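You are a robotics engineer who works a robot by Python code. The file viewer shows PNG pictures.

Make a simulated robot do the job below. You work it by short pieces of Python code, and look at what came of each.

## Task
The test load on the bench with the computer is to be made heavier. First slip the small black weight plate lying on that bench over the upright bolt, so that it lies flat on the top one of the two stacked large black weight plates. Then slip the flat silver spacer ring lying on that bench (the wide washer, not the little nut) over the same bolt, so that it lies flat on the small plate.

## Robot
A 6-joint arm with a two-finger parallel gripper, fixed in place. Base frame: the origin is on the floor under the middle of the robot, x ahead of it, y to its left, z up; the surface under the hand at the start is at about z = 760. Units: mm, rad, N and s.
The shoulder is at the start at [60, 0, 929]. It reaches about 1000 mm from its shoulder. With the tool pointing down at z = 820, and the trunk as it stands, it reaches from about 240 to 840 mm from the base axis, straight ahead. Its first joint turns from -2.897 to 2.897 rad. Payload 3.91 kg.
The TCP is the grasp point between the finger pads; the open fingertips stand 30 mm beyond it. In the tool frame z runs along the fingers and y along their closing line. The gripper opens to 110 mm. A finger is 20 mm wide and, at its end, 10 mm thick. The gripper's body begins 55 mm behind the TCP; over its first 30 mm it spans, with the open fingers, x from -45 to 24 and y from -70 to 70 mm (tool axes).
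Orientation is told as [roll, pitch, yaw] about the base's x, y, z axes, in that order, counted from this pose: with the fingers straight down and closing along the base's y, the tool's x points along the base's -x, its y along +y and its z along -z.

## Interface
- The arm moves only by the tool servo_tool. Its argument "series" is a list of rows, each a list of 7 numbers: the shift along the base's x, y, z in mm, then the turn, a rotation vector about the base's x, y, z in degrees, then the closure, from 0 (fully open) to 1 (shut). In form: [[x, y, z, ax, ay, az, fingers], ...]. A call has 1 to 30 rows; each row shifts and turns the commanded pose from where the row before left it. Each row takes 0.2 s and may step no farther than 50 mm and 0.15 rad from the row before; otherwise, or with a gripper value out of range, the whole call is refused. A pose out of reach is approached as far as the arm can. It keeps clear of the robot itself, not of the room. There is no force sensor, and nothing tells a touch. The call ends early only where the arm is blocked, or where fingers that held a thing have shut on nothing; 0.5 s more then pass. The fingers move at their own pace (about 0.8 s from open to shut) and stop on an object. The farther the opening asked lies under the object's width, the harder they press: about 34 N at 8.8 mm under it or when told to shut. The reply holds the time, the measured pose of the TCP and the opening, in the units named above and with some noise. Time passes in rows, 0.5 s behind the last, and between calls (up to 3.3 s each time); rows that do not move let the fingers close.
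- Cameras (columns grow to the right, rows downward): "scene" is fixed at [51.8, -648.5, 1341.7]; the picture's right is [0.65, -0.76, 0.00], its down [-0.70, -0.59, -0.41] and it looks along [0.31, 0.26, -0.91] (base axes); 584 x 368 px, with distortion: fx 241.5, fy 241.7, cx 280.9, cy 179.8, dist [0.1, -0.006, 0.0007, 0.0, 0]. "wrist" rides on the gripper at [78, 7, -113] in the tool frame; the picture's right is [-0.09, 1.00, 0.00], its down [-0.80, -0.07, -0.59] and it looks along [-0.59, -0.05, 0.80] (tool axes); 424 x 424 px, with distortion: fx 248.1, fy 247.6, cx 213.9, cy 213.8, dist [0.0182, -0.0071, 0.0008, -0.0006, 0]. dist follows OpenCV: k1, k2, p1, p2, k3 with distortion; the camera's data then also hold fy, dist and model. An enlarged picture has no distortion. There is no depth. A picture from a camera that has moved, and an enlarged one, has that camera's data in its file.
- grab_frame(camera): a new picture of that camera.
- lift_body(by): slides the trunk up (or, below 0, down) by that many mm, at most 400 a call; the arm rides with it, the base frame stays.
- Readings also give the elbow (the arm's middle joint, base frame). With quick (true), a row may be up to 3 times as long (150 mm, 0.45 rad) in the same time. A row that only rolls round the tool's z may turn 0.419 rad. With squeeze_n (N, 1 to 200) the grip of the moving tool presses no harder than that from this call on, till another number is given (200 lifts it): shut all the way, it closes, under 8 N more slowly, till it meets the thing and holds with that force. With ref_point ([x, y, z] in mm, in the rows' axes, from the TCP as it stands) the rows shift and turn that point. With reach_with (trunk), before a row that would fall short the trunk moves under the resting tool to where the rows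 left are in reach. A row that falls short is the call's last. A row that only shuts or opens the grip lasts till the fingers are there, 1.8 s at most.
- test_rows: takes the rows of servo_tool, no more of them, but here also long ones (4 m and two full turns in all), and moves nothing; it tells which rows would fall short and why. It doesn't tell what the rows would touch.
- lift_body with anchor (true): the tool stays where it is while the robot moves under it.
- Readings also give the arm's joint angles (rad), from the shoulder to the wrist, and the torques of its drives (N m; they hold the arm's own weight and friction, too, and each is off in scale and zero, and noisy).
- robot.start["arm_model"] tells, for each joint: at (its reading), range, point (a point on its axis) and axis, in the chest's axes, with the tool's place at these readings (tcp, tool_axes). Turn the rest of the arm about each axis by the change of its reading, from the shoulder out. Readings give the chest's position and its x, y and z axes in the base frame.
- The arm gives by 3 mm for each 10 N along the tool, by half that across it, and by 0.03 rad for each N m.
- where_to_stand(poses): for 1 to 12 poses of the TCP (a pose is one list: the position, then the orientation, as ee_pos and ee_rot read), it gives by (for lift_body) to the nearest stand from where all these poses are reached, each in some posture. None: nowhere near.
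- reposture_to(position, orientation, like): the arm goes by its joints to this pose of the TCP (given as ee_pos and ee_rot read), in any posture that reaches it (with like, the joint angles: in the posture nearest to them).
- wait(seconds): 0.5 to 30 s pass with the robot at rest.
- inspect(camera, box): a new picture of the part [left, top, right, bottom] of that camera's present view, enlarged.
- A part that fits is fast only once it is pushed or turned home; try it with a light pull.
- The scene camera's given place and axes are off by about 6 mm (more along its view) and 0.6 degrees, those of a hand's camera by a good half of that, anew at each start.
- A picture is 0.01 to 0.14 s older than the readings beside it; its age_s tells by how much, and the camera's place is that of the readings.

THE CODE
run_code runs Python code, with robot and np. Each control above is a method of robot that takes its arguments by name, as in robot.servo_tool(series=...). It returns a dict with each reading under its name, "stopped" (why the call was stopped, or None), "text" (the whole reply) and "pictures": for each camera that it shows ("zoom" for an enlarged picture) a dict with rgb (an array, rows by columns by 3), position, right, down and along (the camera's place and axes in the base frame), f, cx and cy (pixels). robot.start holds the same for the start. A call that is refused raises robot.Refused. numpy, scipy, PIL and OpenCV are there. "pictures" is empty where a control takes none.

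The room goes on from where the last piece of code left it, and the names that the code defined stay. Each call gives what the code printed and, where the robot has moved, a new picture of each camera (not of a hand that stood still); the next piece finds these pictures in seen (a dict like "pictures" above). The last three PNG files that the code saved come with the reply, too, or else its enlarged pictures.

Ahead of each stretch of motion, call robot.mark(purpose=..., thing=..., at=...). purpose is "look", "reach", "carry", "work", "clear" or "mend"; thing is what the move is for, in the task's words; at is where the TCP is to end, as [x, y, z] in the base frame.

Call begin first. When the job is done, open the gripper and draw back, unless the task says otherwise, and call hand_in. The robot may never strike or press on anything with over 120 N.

Request:
begin()

```text
The code runs in /workdir/runs/start0.
time_s: 0.0
ee_pos: [240.6, -436.6, 1043.1]
ee_rot: [0.002, 0.001, -0.001]
grip_width: 110.0
joint angles: [1.037, 0.389, 0.0, 1.314, 0.0, 1.438, -1.037]
joint torques: [0.75, -15.83, -0.7, -8.42, -0.99, 0.04, 0.12]
elbow: [119.1, -101.2, 1346.8]
trunk travel left (down, up): [-344.0, 196.0]
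chest position: [-0.6, -1.7, 929.4]
chest axes: [[1.0, 0.0, -0.0001], [0.0, 1.0, 0.0013], [0.0001, -0.0013, 1.0]]
at 0 s; pictures: scene, wrist
```

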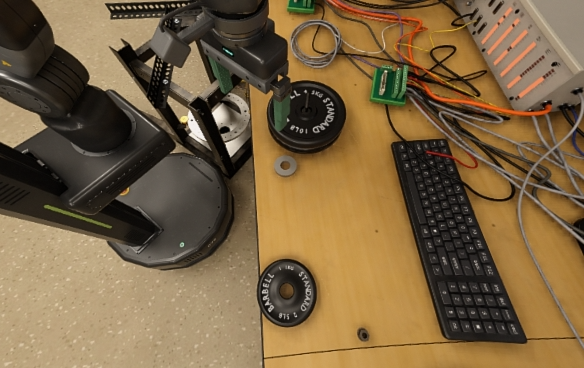

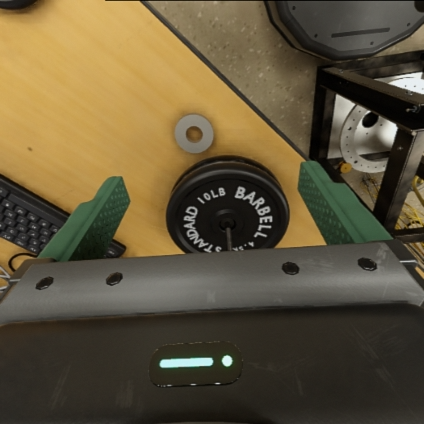

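```python
import json
s=robot.start
for k,v in s.items():
    if k!='pictures': print(k,v)
for c,p in s['pictures'].items():
    print(c,{k:v for k,v in p.items() if k!='rgb'})
from PIL import Image
z1=robot.inspect(camera='scene',box=[255,70,365,180]); 
z2=robot.inspect(camera='scene',box=[245,250,330,335])
z3=robot.inspect(camera='wrist',box=[150,100,310,260])
for i,z in enumerate([z1,z2,z3]):
    p=z['pictures']['zoom']; print({k:v for k,v in p.items() if k!='rgb'},p['rgb'].shape)
```

```text
stopped None
text time_s: 0.0
ee_pos: [240.6, -436.6, 1043.1]
ee_rot: [0.002, 0.001, -0.001]
grip_width: 110.0
joint angles: [1.037, 0.389, 0.0, 1.314, 0.0, 1.438, -1.037]
joint torques: [0.75, -15.83, -0.7, -8.42, -0.99, 0.04, 0.12]
elbow: [119.1, -101.2, 1346.8]
trunk travel left (down, up): [-344.0, 196.0]
chest position: [-0.6, -1.7, 929.4]
chest axes: [[1.0, 0.0, -0.0001], [0.0, 1.0, 0.0013], [0.0001, -0.0013, 1.0]]
time_s 0.0
ee_pos [240.6, -436.6, 1043.1]
ee_rot [0.002, 0.001, -0.001]
grip_width 110.0
joint angles [1.037, 0.389, 0.0, 1.314, 0.0, 1.438, -1.037]
joint torques [0.75, -15.83, -0.7, -8.42, -0.99, 0.04, 0.12]
elbow [119.1, -101.2, 1346.8]
trunk travel left (down, up) [-344.0, 196.0]
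chest position [-0.6, -1.7, 929.4]
chest axes [[1.0, 0.0, -0.0001], [0.0, 1.0, 0.0013], [0.0001, -0.0013, 1.0]]
arm_model {'at': [1.0369, 0.38921, 0.0, 1.31423, -0.00017, 1.4378, -1.03673], 'range': [[-2.86234, 2.86234], [-1.46608, 2.05949], [0.0, 0.0], [0.03491, 2.6529], [-2.86234, 2.86234], [-2.00713, 2.00713], [-3.00197, 3.00197]], 'point': [[59.9, 1.0, -179.9], [59.9, 1.2, 0.1], [84.8, -40.8, 119.5], [119.3, -98.9, 417.1], [174.1, -191.6, 352.4], [241.5, -433.7, 320.3], [241.5, -433.8, 250.3]], 'axis': [[0.0001, -0.0013, -1.0], [0.8608, 0.5089, -0.0005], [0.0, 0.0, 0.0], [0.8608, 0.5089, -0.0005], [0.5044, -0.8534, -0.1312], [0.8608, 0.5089, -0.0007], [0.0001, -0.0016, -1.0]], 'slides': [False, False, False, False, False, False, False], 'tcp': [241.6, -434.0, 115.3], 'tool_axes': [[-1.0, 0.0001, -0.0001], [0.0001, 1.0, -0.0016], [0.0001, -0.0016, -1.0]]}
scene {'position': array([  51.8, -648.5, 1341.7]), 'right': array([ 0.6456, -0.7637,  0.    ]), 'down': array([-0.6973, -0.5894, -0.4079]), 'along': array([ 0.3115,  0.2634, -0.913 ]), 'f': 241.5, 'cx': 280.9, 'cy': 179.8, 'fy': 241.7, 'dist': array([ 0.1   , -0.006 ,  0.0007,  0.    ,  0.    ]), 'model': 'radial', 'age_s': 0.036}
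wrist {'position': array([ 163.3, -428.6, 1157.5]), 'right': array([0.0887, 0.996 , 0.0011]), 'down': array([ 0.7997, -0.0719,  0.5961]), 'along': array([ 0.5939, -0.0519, -0.8029]), 'f': 248.1, 'cx': 213.9, 'cy': 213.8, 'fy': 247.6, 'dist': array([ 0.0182, -0.0071,  0.0008, -0.0006,  0.    ]), 'model': 'radial', 'age_s': 0.034}
{'position': array([  51.8, -648.5, 1341.7]), 'right': array([ 0.6456, -0.7637,  0.    ]), 'down': array([-0.6973, -0.5894, -0.4079]), 'along': array([ 0.3115,  0.2634, -0.913 ]), 'f': 834.0, 'cx': 193.0, 'cy': 371.3, 'age_s': 0.036} (372, 584, 3)
{'position': array([  51.8, -648.5, 1341.7]), 'right': array([ 0.6456, -0.7637,  0.    ]), 'down': array([-0.6973, -0.5894, -0.4079]), 'along': array([ 0.3115,  0.2634, -0.913 ]), 'f': 1122.8, 'cx': 261.7, 'cy': -322.1, 'age_s': 0.036} (372, 584, 3)
{'position': array([ 163.3, -428.6, 1157.5]), 'right': array([0.0887, 0.996 , 0.0011]), 'down': array([ 0.7997, -0.0719,  0.5961]), 'along': array([ 0.5939, -0.0519, -0.8029]), 'f': 657.3, 'cx': 169.3, 'cy': 301.4, 'age_s': 0.034} (424, 424, 3)
at 0 s; pictures: 002_zoom.png, 003_zoom.png, 004_zoom.png
```

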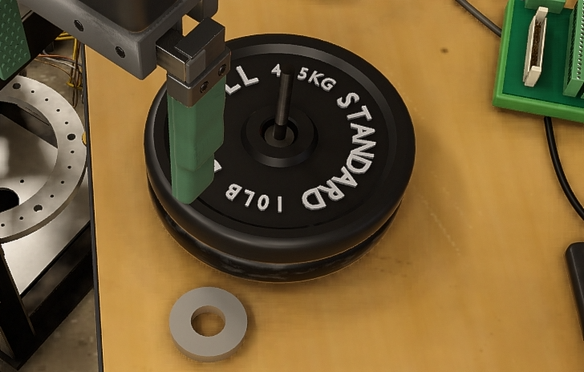

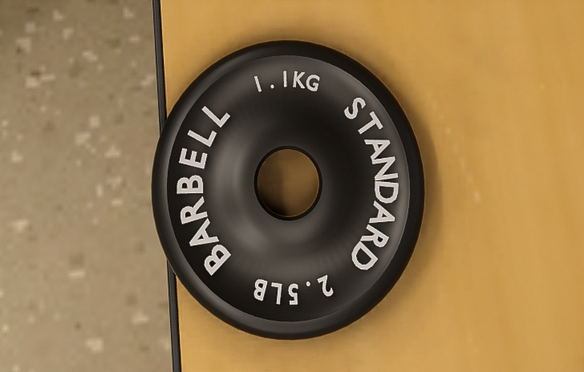

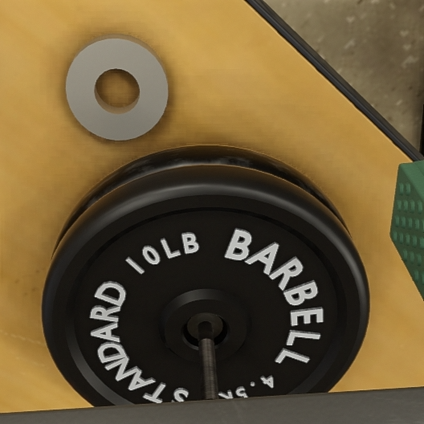

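```python
import cv2
def ray(p,u,v):
    if 'dist' in p and p.get('dist') is not None:
        K=np.array([[p['f'],0,p['cx']],[0,p.get('fy',p['f']),p['cy']],[0,0,1]])
        x,y=cv2.undistortPoints(np.array([[[u,v]]],float),K,np.array(p['dist']))[0,0]
    else:
        x=(u-p['cx'])/p['f']; y=(v-p['cy'])/p['f']
    d=p['along']+x*p['right']+y*p['down']
    return np.array(p['position']),d/np.linalg.norm(d)
def onz(p,u,v,z):
    o,d=ray(p,u,v); return o+d*(z-o[2])/d[2]
def proj(p,X):
    X=np.atleast_2d(X)-p['position']
    c=np.stack([X@p['right'],X@p['down'],X@p['along']],1)
    if 'dist' in p and p.get('dist') is not None:
        K=np.array([[p['f'],0,p['cx']],[0,p.get('fy',p['f']),p['cy']],[0,0,1]])
        return cv2.projectPoints(c,np.zeros(3),np.zeros(3),K,np.array(p['dist']))[0][:,0]
    return np.stack([p['cx']+p['f']*c[:,0]/c[:,2],p['cy']+p['f']*c[:,1]/c[:,2]],1)
def tri(obs):
    A=np.zeros((3,3));b=np.zeros(3);R=[]
    for p,u,v in obs:
        o,d=ray(p,u,v);M=np.eye(3)-np.outer(d,d);A+=M;b+=M@o;R.append((o,M))
    X=np.linalg.solve(A,b)
    return X,[np.linalg.norm(M@(X-o)) for o,M in R]
np.set_printoptions(precision=1,suppress=True)
A=z1['pictures']['zoom'];B=z2['pictures']['zoom'];C=z3['pictures']['zoom']
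print('washer',tri([(A,208,321),(C,117,90)]))
print('hub',tri([(A,279,133),(C,205,327)]))
print('1 of 10LB',tri([(A,280,204),(C,132,265)]))
print('4',tri([(A,277,71),(C,267,382)]))
for z in (760,770,780):
    print(z,[onz(B,*q,z) for q in [(152,190),(425,190),(288,40),(288,339),(288,183),(254,183),(322,183),(160,100),(178,340)]])
    print([onz(A,*q,z) for q in [(169,322),(247,322),(191,321),(225,321)]])
def zoom(cam,box,name=None,scale=2):
    p=robot.inspect(camera=cam,box=box)['pictures']['zoom']
    if name:
        im=Image.fromarray(p['rgb']); im.resize((im.width*scale,im.height*scale),Image.LANCZOS).save(name)
    return p
A2=zoom('scene',[285,88,330,124],'a2.png')
C2=zoom('wrist',[193,190,263,260],'c2.png')
A3=zoom('scene',[262,148,310,184],'a3.png')
```

```text
washer (array([ 285. , -468.9,  781.5]), [np.float64(2.781592595023661), np.float64(2.7815925950237497)])
hub (array([ 411.4, -429.1,  848.1]), [np.float64(1.4764533484825837), np.float64(1.4764533484826043)])
1 of 10LB (array([ 364.2, -467.6,  845.1]), [np.float64(2.146239117787891), np.float64(2.1462391177878954)])
4 (array([ 454.8, -392.8,  852.9]), [np.float64(2.1045234715289345), np.float64(2.104523471529173)])
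760 [array([  15. , -611.9,  760. ]), array([  98. , -710.2,  760. ]), array([ 108.5, -617.6,  760. ]), array([   9.5, -699.7,  760. ]), array([  58.7, -658.9,  760. ]), array([  48.3, -646.6,  760. ]), array([  69. , -671.2,  760. ]), array([  46.8, -587.9,  760. ]), array([ -22.7, -662.2,  760. ])]
[array([ 270.5, -438.9,  760. ]), array([ 310. , -485.7,  760. ]), array([ 282.3, -451.6,  760. ]), array([ 299.5, -471.9,  760. ])]
770 [array([  15.6, -612.5,  770. ]), array([  97.2, -709.1,  770. ]), array([ 107.5, -618.2,  770. ]), array([  10.2, -698.8,  770. ]), array([  58.5, -658.7,  770. ]), array([  48.4, -646.7,  770. ]), array([  68.7, -670.8,  770. ]), array([  46.9, -589. ,  770. ]), array([ -21.5, -662. ,  770. ])]
[array([ 266.7, -442.5,  770. ]), array([ 305.5, -488.5,  770. ]), array([ 278.3, -454.9,  770. ]), array([ 295.3, -475. ,  770. ])]
780 [array([  16.2, -613.1,  780. ]), array([  96.4, -708. ,  780. ]), array([ 106.5, -618.7,  780. ]), array([  10.9, -698. ,  780. ]), array([  58.4, -658.6,  780. ]), array([  48.4, -646.7,  780. ]), array([  68.4, -670.4,  780. ]), array([  47., -590.,  780.]), array([ -20.2, -661.8,  780. ])]
[array([ 262.9, -446.2,  780. ]), array([ 301.1, -491.3,  780. ]), array([ 274.4, -458.3,  780. ]), array([ 291., -478.,  780.])]
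at 0 s; pictures: a2.png, c2.png, a3.png
```

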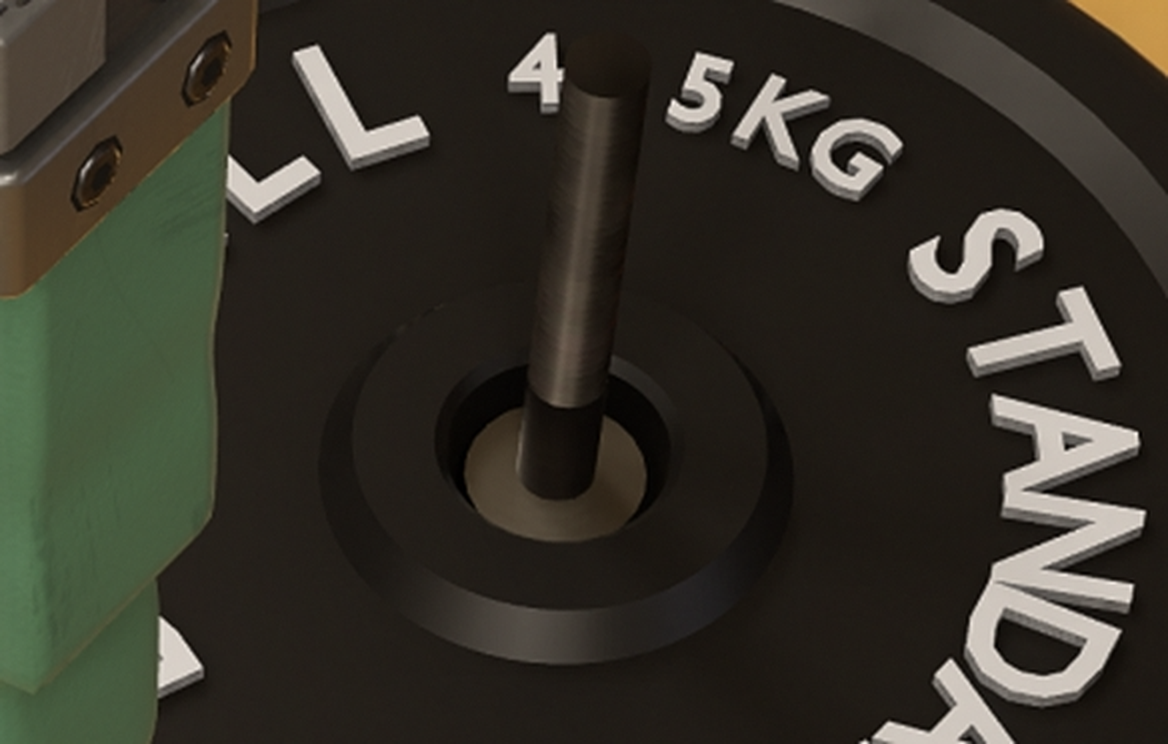

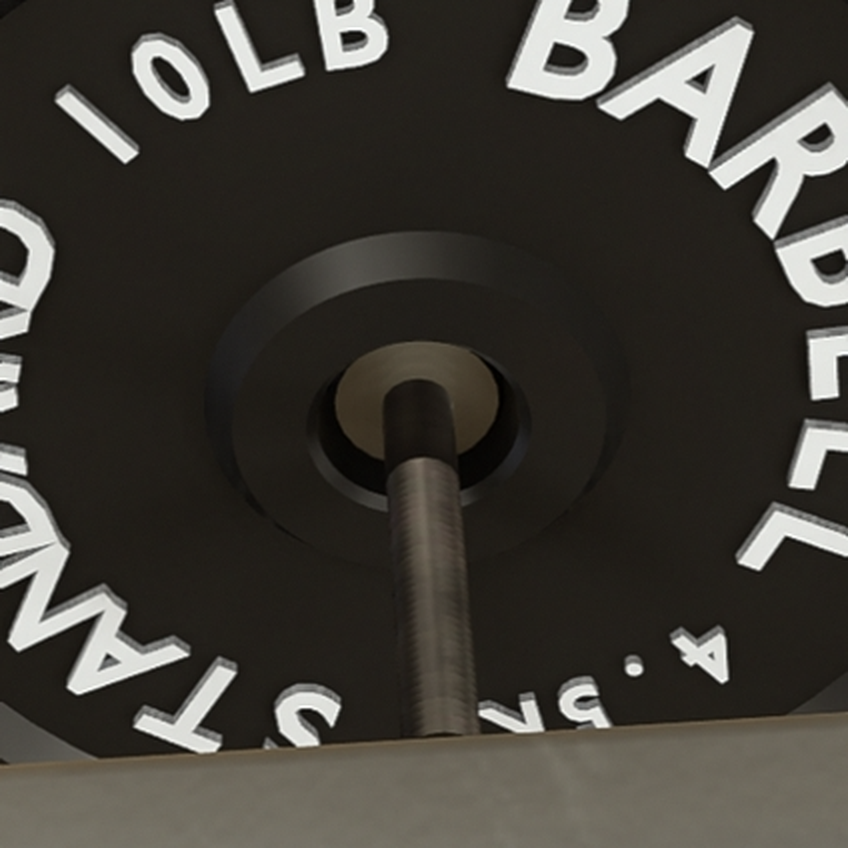

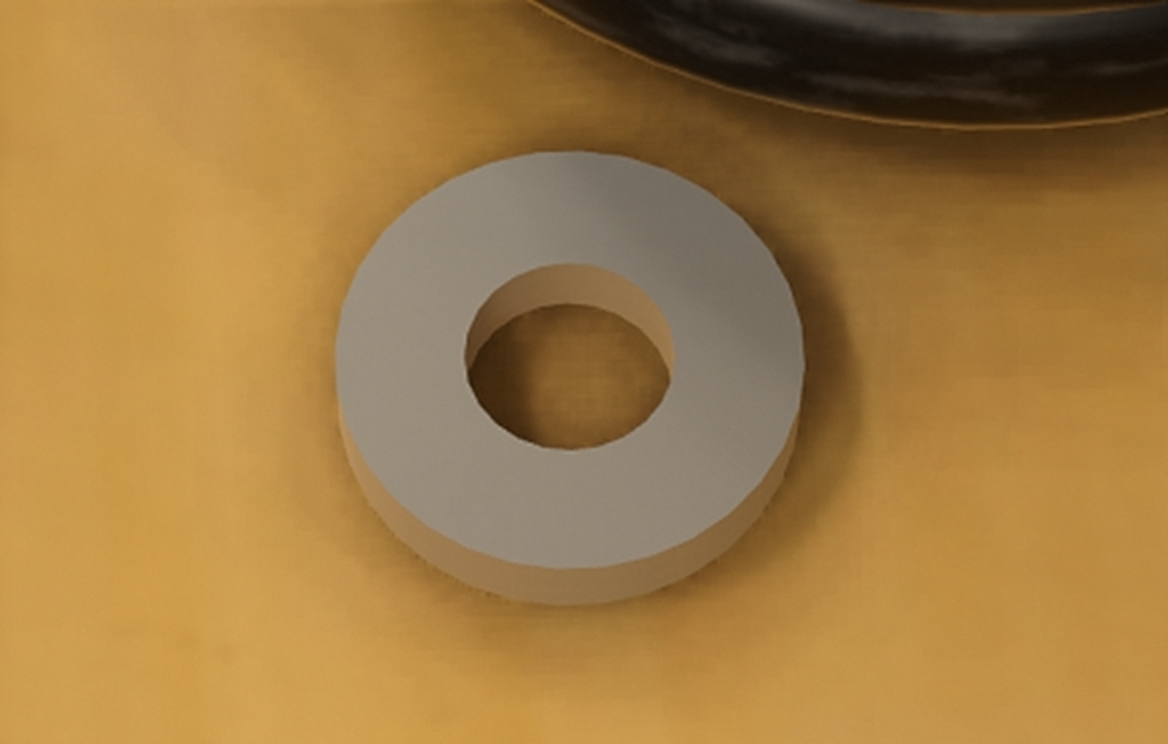

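```python
h=lambda u,v:((u+.5)/2-.5,(v+.5)/2-.5)
print('bolt foot',tri([(A2,*h(556,470)),(C2,*h(417,403))]))
print('hub',tri([(A2,*h(559,437)),(C2,*h(419,425))]))
print('4 top',tri([(A2,*h(551,35)),(C2,*h(725,680))]))
print('S',tri([(A2,*h(976,252)),(C2,*h(305,735))]))
hub,_=tri([(A2,*h(559,437)),(C2,*h(419,425))])
for z in (830,840,850):
    f=onz(A2,*h(559,437),z)
    o,d=ray(A2,*h(607,64))
    t=((f-o)[:2]@d[:2])/(d[:2]@d[:2]);top=o+t*d
    print(z,f,top,'dia',np.linalg.norm(onz(A2,*h(563,64),top[2])-onz(A2,*h(651,64),top[2])), 'wrist',onz(C2,*h(419,425),z))
    print('hub d',np.linalg.norm(onz(A2,*h(352,440),z)-onz(A2,*h(768,445),z)),'plate d',np.linalg.norm(onz(A,145,145,z-8)-onz(A,416,145,z-8)))
for z in (770,780):
    f=onz(A3,*h(570,568),z);o,d=ray(A3,*h(568,605))
    t=((f-o)[:2]@d[:2])/(d[:2]@d[:2]);print(o+t*d, onz(A3,*h(570,356),z),np.linalg.norm(onz(A3,*h(335,356),z)-onz(A3,*h(805,360),z)),np.linalg.norm(onz(A3,*h(465,356),z)-onz(A3,*h(675,358),z)))
B2=zoom('scene',[252,256,324,330],'b2.png')
W2=zoom('wrist',[0,0,70,70],'w2.png')
G=zoom('scene',[140,0,320,150],'g.png')
```

```text
bolt foot (array([ 412.5, -429.1,  845.3]), [np.float64(2.0366720427859155), np.float64(2.0366720427858396)])
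hub (array([ 412., -429.,  851.]), [np.float64(1.6456626393415248), np.float64(1.6456626393416003)])
4 top (array([ 461.5, -389.1,  851.5]), [np.float64(1.6555948601279613), np.float64(1.6555948601277704)])
S (array([ 471.8, -448.8,  846.6]), [np.float64(1.6911910436190278), np.float64(1.6911910436189779)])
830 [ 425.4 -420.3  830. ] [ 425.1 -419.9  893.7] dia 10.113199568219166 wrist [ 431.4 -428.8  830. ]
hub d 52.49572081087125 plate d 210.48289371289795
840 [ 418.1 -424.8  840. ] [ 417.8 -424.4  902.4] dia 9.915560334914067 wrist [ 423.2 -428.8  840. ]
hub d 51.469812645718406 plate d 206.43280916964414
850 [ 410.8 -429.3  850. ] [ 410.5 -428.8  911.2] dia 9.717921101609086 wrist [ 415.  -428.8  850. ]
hub d 50.44390448056553 plate d 202.38272462639043
[ 263.7 -484.2  758.8] [ 286.9 -465.   770. ] 60.38891270698266 26.984837516776267
[ 260.  -487.1  769. ] [ 282.8 -468.2  780. ] 59.332608479118804 26.512827065197136
at 0 s; pictures: b2.png, w2.png, g.png
```

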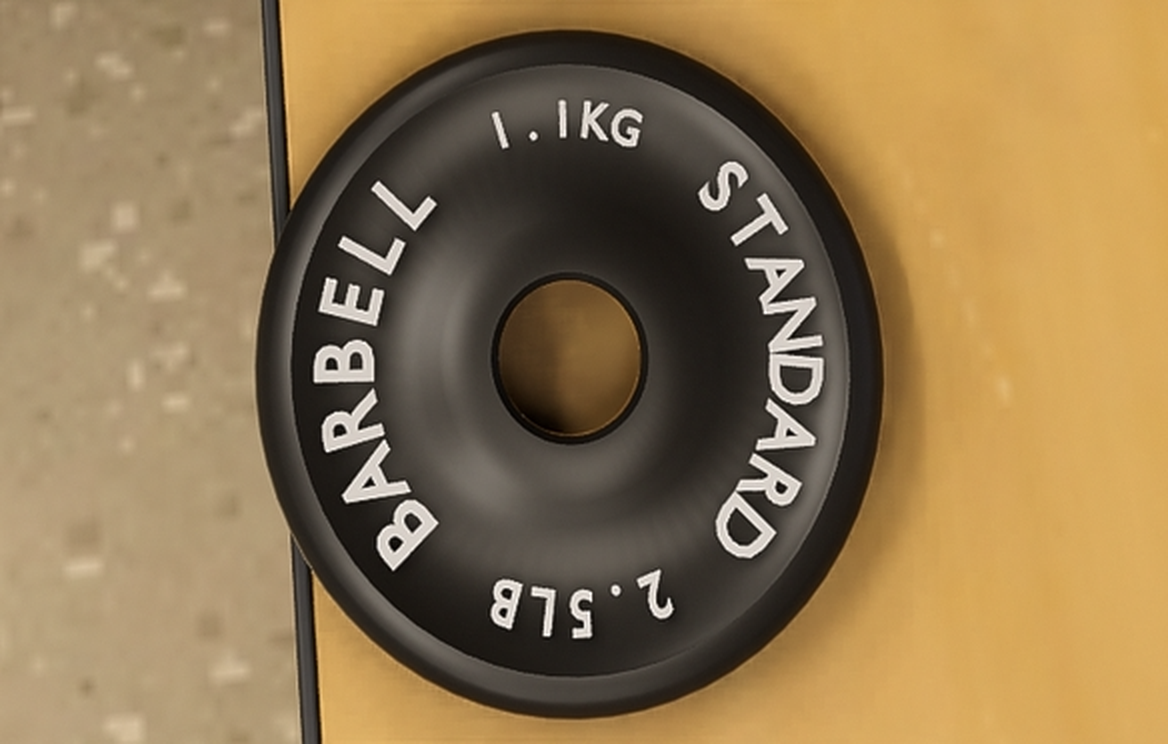

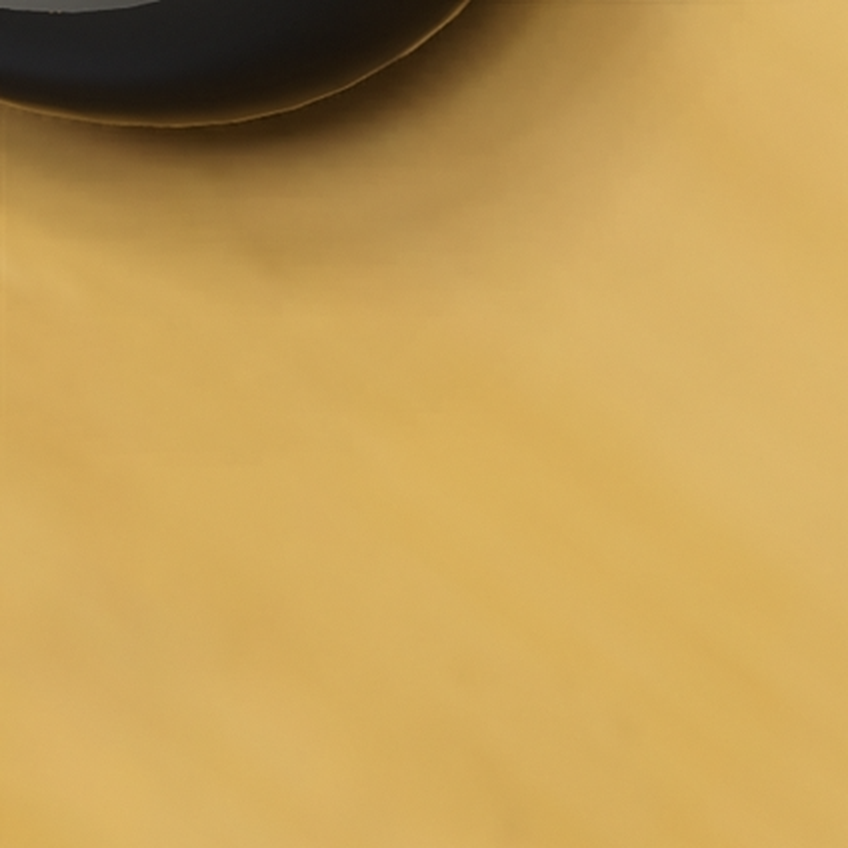

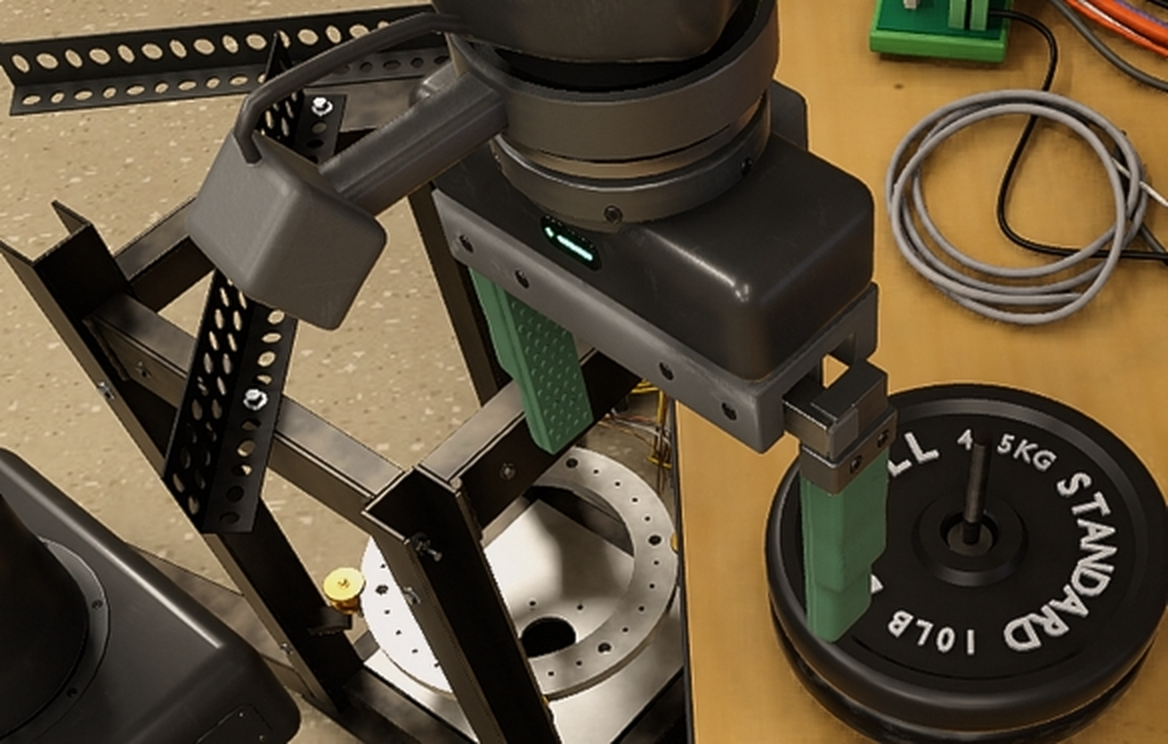

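```python
F1=zoom('wrist',[30,165,140,275],'f1.png')
F2=zoom('wrist',[290,150,400,260],'f2.png')
F3=zoom('scene',[245,70,315,135],'f3.png')
for z in (760,770,780):
    print(z,'OD',np.linalg.norm(onz(B2,*h(256,374),z)-onz(B2,*h(884,374),z)),np.linalg.norm(onz(B2,*h(570,30),z)-onz(B2,*h(570,718),z)),'ID',np.linalg.norm(onz(B2,*h(499,358),z)-onz(B2,*h(641,358),z)),np.linalg.norm(onz(B2,*h(570,280),z)-onz(B2,*h(570,436),z)),np.linalg.norm(onz(B2,*h(491,358),z)-onz(B2,*h(649,358),z)))
```

```text
760 OD 128.77718668312707 128.69665507885748 ID 29.185553472978974 29.247923866712853 32.47406654035696
770 OD 126.56337910734692 126.48423192123576 ID 28.683824859037493 28.74512304383655 31.915805124844475
780 OD 124.34957153156687 124.27180876361396 ID 28.182096245095934 28.24232222096033 31.35754370933208
at 0 s; pictures: f1.png, f2.png, f3.png
```

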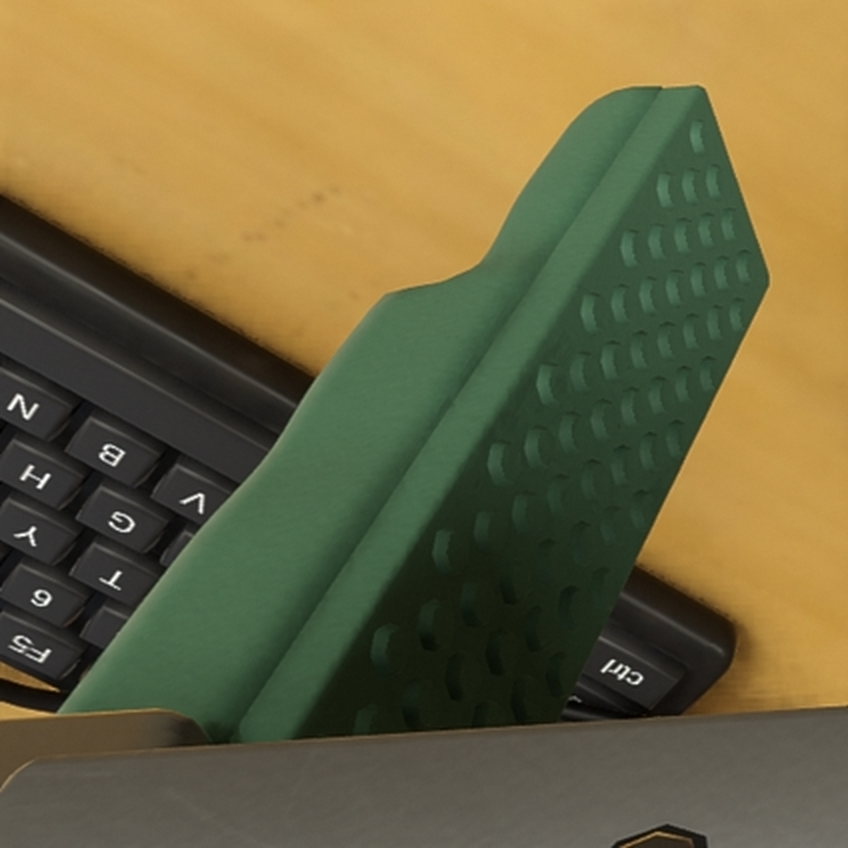

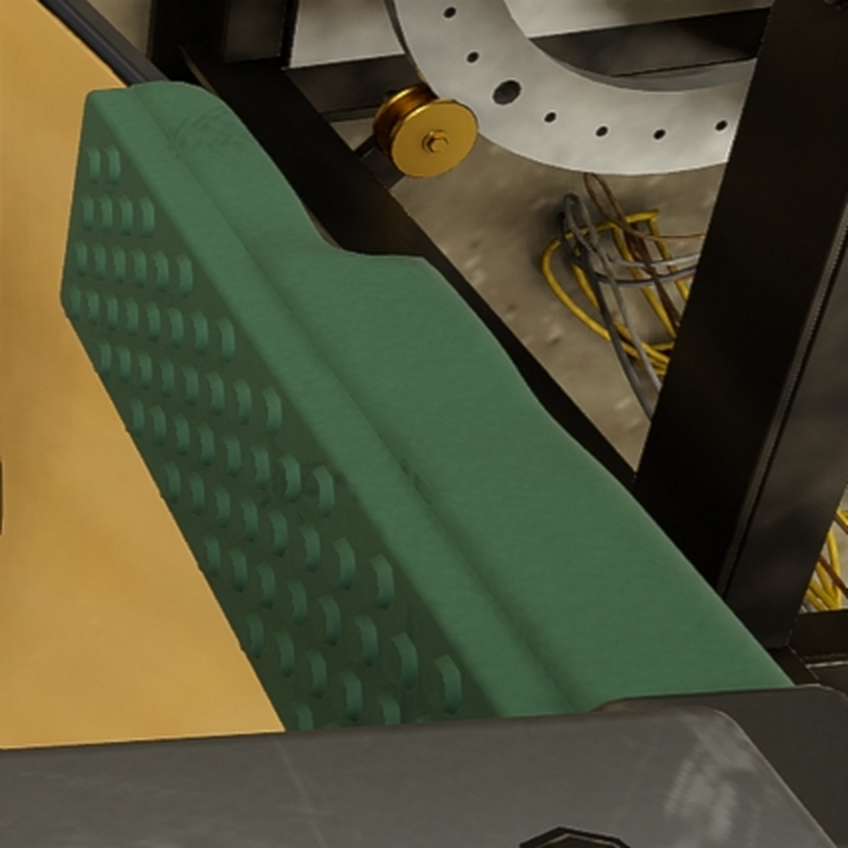

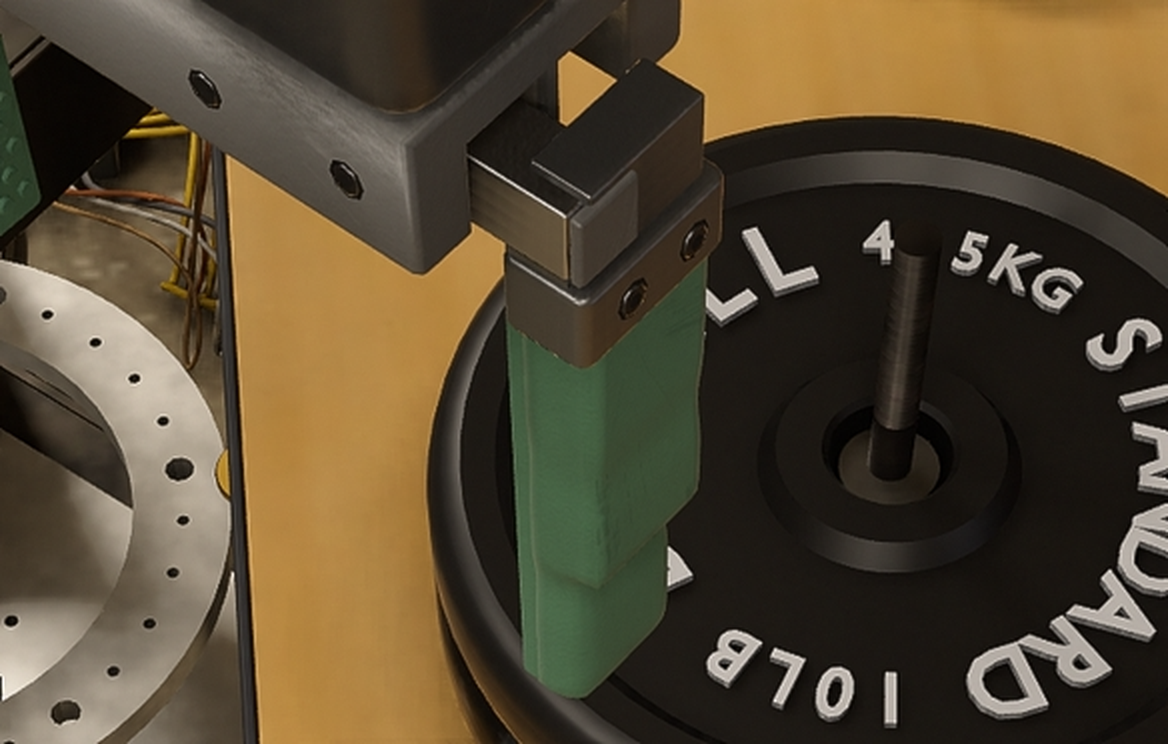

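```python
from scipy.spatial.transform import Rotation as Rot
R0=np.diag([-1.,1,-1])
def Rtool(rpy): return Rot.from_euler('xyz',rpy).as_matrix()@R0
def intool(p,r):
    R=Rtool(r['ee_rot']);t=np.array(r['ee_pos']);q=dict(p)
    q['position']=R.T@(p['position']-t)
    for k in('right','down','along'):q[k]=R.T@p[k]
    return q
def onax(p,u,v,ax,val):
    o,d=ray(p,u,v); return o+d*(val-o[ax])/d[ax]
f1=intool(F1,s);f2=intool(F2,s);f3=intool(F3,s)
print(f1['position'])
for q in [(705,87),(662,87),(615,92),(570,135),(520,198),(480,265),(440,283),(388,294),(325,368),(268,460),(200,530),(62,710),(270,730),(225,738)]:
    print(q,onax(f1,*h(*q),0,10))
print('far',onax(f1,*h(769,280),0,-10))
for q in [(88,92),(130,86),(190,84),(225,105),(280,175),(320,235),(345,250),(422,258),(490,330),(550,412),(630,490),(790,683),(500,715)]:
    print(q,onax(f2,*h(*q),0,10))
print('far',onax(f2,*h(61,300),0,-10))
for q in [(524,672),(582,697),(600,585),(605,470),(585,365),(507,322),(505,255),(582,305),(570,215)]:
    print(q,onax(f3,*h(*q),0,10))
```

```text
[  77.4    8.2 -114.3]
(705, 87) [ 10.  -54.5  22. ]
(662, 87) [ 10.  -58.2  22.6]
(615, 92) [ 10.  -62.   22.4]
(570, 135) [ 10.  -63.2  15.6]
(520, 198) [ 10.  -63.7   6.4]
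(480, 265) [ 10.  -63.   -2.7]
(440, 283) [ 10.  -65.1  -4.7]
(388, 294) [ 10.  -68.4  -5.6]
(325, 368) [ 10.  -68.8 -14.1]
(268, 460) [ 10.  -67.9 -23.7]
(200, 530) [ 10.  -68.9 -30. ]
(62, 710) [ 10.  -68.8 -44.3]
(270, 730) [ 10.  -56.3 -46.7]
(225, 738) [ 10.  -58.5 -47.1]
far [-10.  -55.8  24.3]
(88, 92) [10.  53.8 22.2]
(130, 86) [10.  57.1 22.7]
(190, 84) [10.  61.5 22.2]
(225, 105) [10.  62.8 18.2]
(280, 175) [10.  62.9  6.9]
(320, 235) [10.  62.5 -1.7]
(345, 250) [10.  63.3 -3.8]
(422, 258) [10.  67.5 -5.5]
(490, 330) [ 10.   67.9 -14.4]
(550, 412) [ 10.   67.4 -23.3]
(630, 490) [ 10.   68.2 -30.9]
(790, 683) [ 10.   68.  -46.3]
(500, 715) [ 10.   54.  -47.3]
far [-10.   54.5  24.4]
(524, 672) [ 10.  -47.6  36. ]
(582, 697) [ 10.  -58.4  32.1]
(600, 585) [ 10.  -61.6   4.5]
(605, 470) [ 10.  -62.3 -18.7]
(585, 365) [ 10.  -59.1 -34.9]
(507, 322) [ 10.  -46.8 -33.3]
(505, 255) [ 10.  -46.9 -44.4]
(582, 305) [ 10.  -58.7 -44.5]
(570, 215) [ 10.  -56.9 -57.3]
at 0 s; pictures: none, as the robot has not moved
```

```python
for i in range(3):
    g=robot.grab_frame(camera='wrist'); print([k for k in g.keys()], g.get('ee_pos'),g.get('ee_rot'),g.get('time_s'),g['pictures']['wrist']['position'])
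def tiles(cam,boxes): return [robot.inspect(camera=cam,box=list(b))['pictures']['zoom'] for b in boxes]
WB=[(x,y,x+140,y+140) for y in (0,125) for x in (0,95,190,284)]
T0=tiles('wrist',WB)
C3=zoom('wrist',[160,98,230,168],'c3.png')
SB=[(x,y,x+146,y+92) for y in (40,118,196,276) for x in (110,230,350)]
S0=tiles('scene',SB)
A4=zoom('scene',[262,76,352,158],'a4.png')
C4=zoom('wrist',[160,140,296,276],'c4.png')
def Rgrip(yaw,tilt):
    # tilt: top of the hand leans to the tool's +y side
    return (Rot.from_euler('z',yaw,degrees=True)*Rot.from_euler('x',-tilt,degrees=True))
print((Rgrip(47,8).as_matrix()@R0).round(3).tolist())
print(robot.where_to_stand(poses=[[30,-632,800,*Rgrip(47,8).as_euler('xyz')],[30,-632,900,*Rgrip(47,8).as_euler('xyz')],[385,-390,980,*Rgrip(31,8).as_euler('xyz')],[284,-468,795,0,0,0.3]])['text'])
```

```text
['stopped', 'text', 'taken', 'pictures'] None None None [ 163.3 -428.6 1157.5]
['stopped', 'text', 'taken', 'pictures'] None None None [ 163.3 -428.6 1157.5]
['stopped', 'text', 'taken', 'pictures'] None None None [ 163.3 -428.6 1157.5]
[[-0.682, -0.724, 0.102], [-0.731, 0.675, -0.095], [0.0, -0.139, -0.99]]
by: 0.0
at 0 s; pictures: scene, wrist, c3.png, a4.png, c4.png
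```

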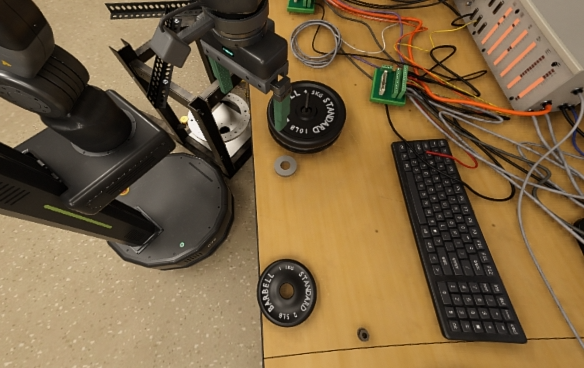

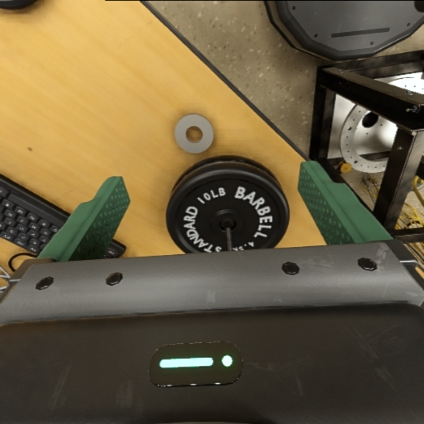

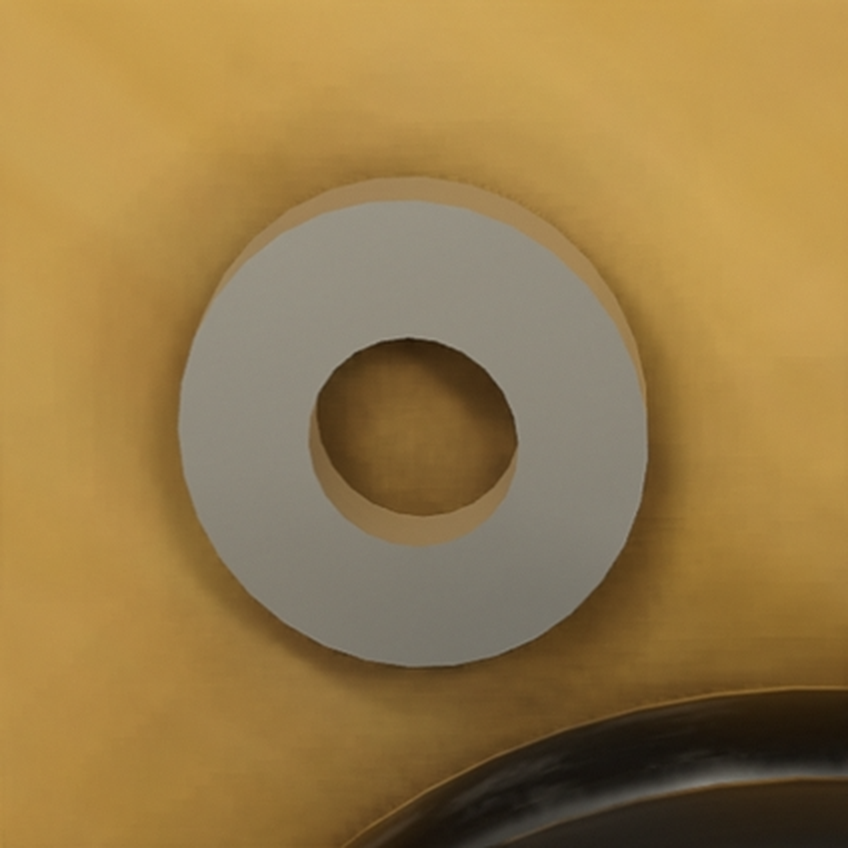

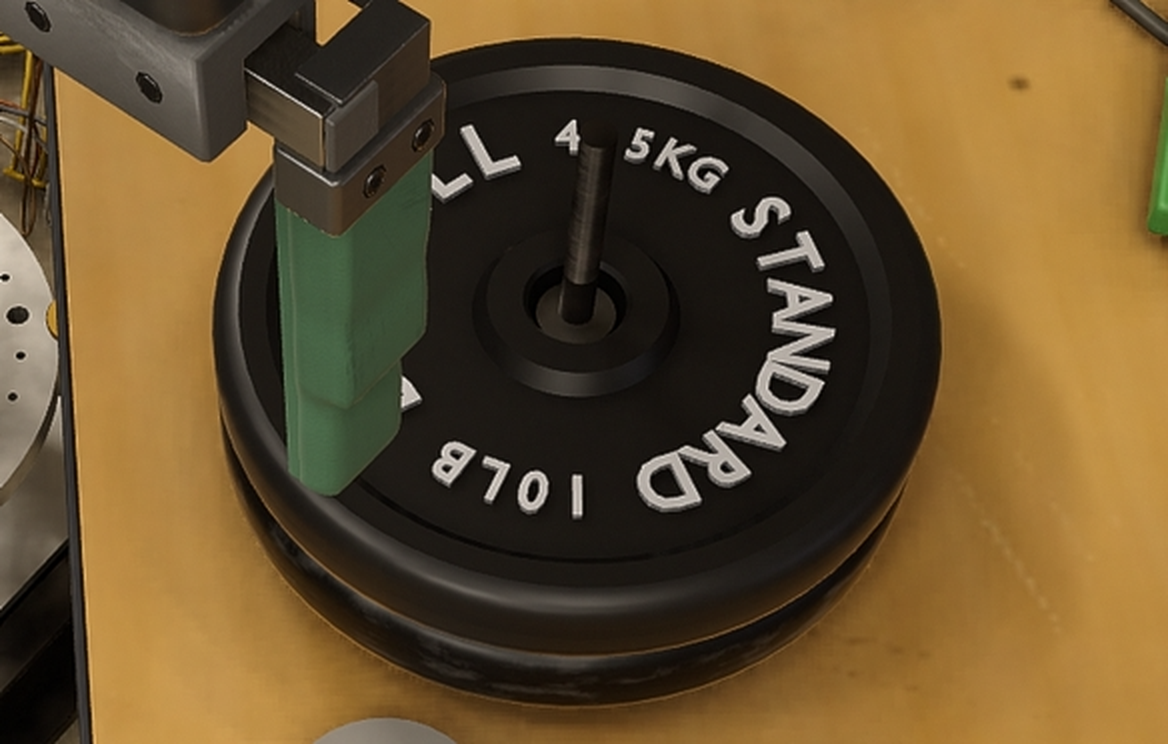

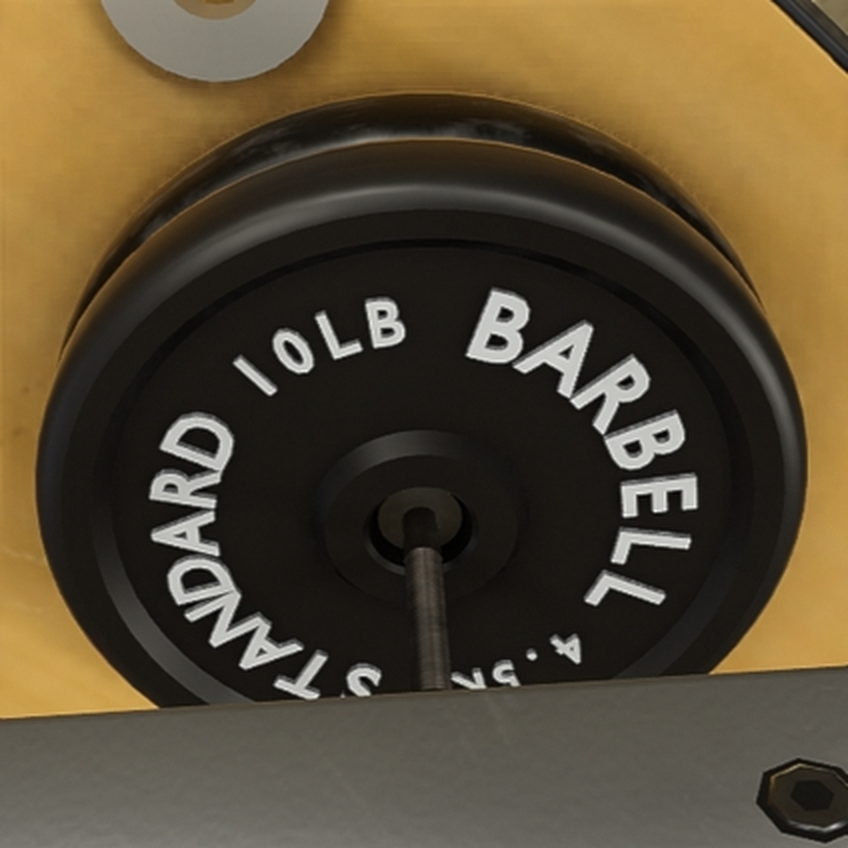

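```python
print('rack corner',tri([(s['pictures']['scene'],197,100),(s['pictures']['wrist'],420,125)]))
cmd={'p':np.array([241.0,-436.2,1043.6]),'R':Rot.identity(),'g':0.0}
LOG=[]
def clos(w): return float(np.clip(1-w/110,0,1))
def mkrows(P,Rs,G):
    rows=[];p=cmd['p'];R=cmd['R']
    for a,b,g in zip(P,Rs,G):
        rows.append([*map(float,a-p),*map(float,(b*R.inv()).as_rotvec(degrees=True)),float(g)]);p=a;R=b
    return rows
def plan(p,R=None,g=None,n=8,via=()):
    R=cmd['R'] if R is None else R; g=cmd['g'] if g is None else g
    t=np.arange(1,n+1)/n; u=t*t*(3-2*t)
    ctrl=[cmd['p'],*[np.array(v,float) for v in via],np.array(p,float)]
    def bez(x):
        c=ctrl
        while len(c)>1:c=[a*(1-x)+b*x for a,b in zip(c,c[1:])]
        return c[0]
    xs=np.linspace(0,1,200);pts=np.array([bez(x) for x in xs]);L=np.r_[0,np.cumsum(np.linalg.norm(np.diff(pts,axis=0),axis=1))]
    P=[bez(np.interp(a*L[-1],L,xs)) if L[-1]>1e-6 else ctrl[-1] for a in u]
    rv=(R*cmd['R'].inv()).as_rotvec()
    Rs=[Rot.from_rotvec(rv*a)*cmd['R'] for a in u]
    return P,Rs,[g]*n
def run(P,Rs,G,**kw):
    r=robot.servo_tool(series=mkrows(P,Rs,G),**kw)
    cmd.update(p=np.array(P[-1]),R=Rs[-1],g=G[-1]);LOG.append((dict(cmd),r))
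    print(r['text']);print('stopped',r['stopped'],'cmd',cmd['p'],cmd['R'].as_euler('xyz').round(3).tolist())
    return r
az=lambda a:np.array([np.cos(np.radians(a)),np.sin(np.radians(a)),0])
tgt=np.array([58.5,-658.7,880])+39*az(137)
pl=plan(tgt,Rgrip(47,8),clos(65),n=12,via=[[90,-577,1000]])
print(robot.test_rows(series=mkrows(*pl))['text'])
robot.mark(purpose='reach',thing='small black weight plate',at=tgt.tolist())
r1=run(*pl)
```

```text
rack corner (array([ 303.7, -110.3,  752.2]), [np.float64(11.927383108748142), np.float64(11.927383108748078)])
every row is in reach
time_s: 3.4
ee_pos: [29.9, -633.4, 879.8]
ee_rot: [-0.141, -0.004, 0.819]
grip_width: 64.6
joint angles: [1.548, 0.84, 0.0, 1.056, 0.112, 1.148, -2.407]
joint torques: [0.14, -24.93, -0.62, -7.38, -0.91, -0.01, 0.13]
elbow: [68.1, -286.3, 1255.3]
joints allow a turn about the tool's z of: [5.411, -0.524]
trunk travel left (down, up): [-344.0, 196.0]
chest position: [-1.1, -1.1, 930.0]
chest axes: [[1.0, 0.0, 0.0005], [0.0, 1.0, 0.0022], [-0.0005, -0.0022, 1.0]]
stopped None cmd [  30.  -632.1  880. ] [-0.14, 0.0, 0.82]
at 3 s; pictures: scene, wrist
```

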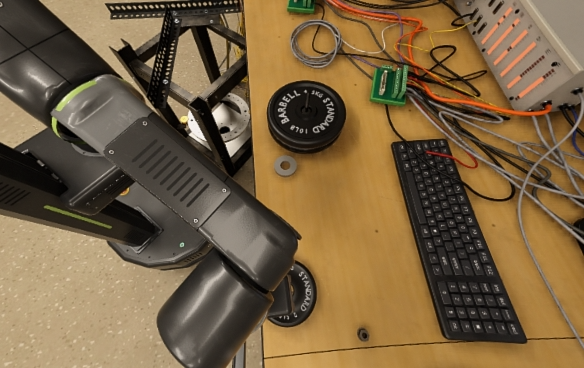

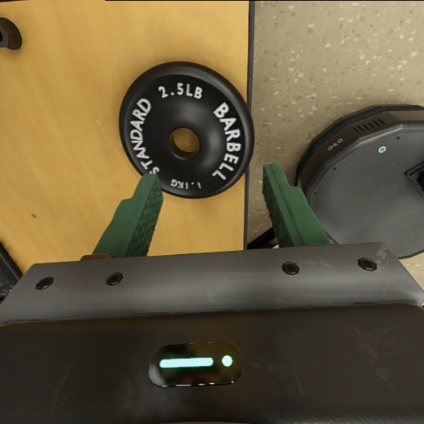

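```python
W1=seen['wrist']
D1=zoom('wrist',[112,55,262,205],'d1.png')
D2=zoom('wrist',[149,108,219,178],'d2.png')
D3=zoom('wrist',[130,110,300,280],'d3.png')
T1=tiles('wrist',WB)
A5=zoom('scene',[262,76,352,158]);A6=zoom('scene',[285,88,330,124])
print({k:v for k,v in D2.items() if k!='rgb'})
```

```text
{'position': array([ -40.1, -674.1,  990.3]), 'right': array([-0.7,  0.7, -0.1]), 'down': array([0.5, 0.6, 0.6]), 'along': array([ 0.5,  0.3, -0.8]), 'f': 1503.4, 'cx': 392.7, 'cy': 641.3, 'age_s': 0.047}
at 3 s; pictures: d1.png, d2.png, d3.png
```

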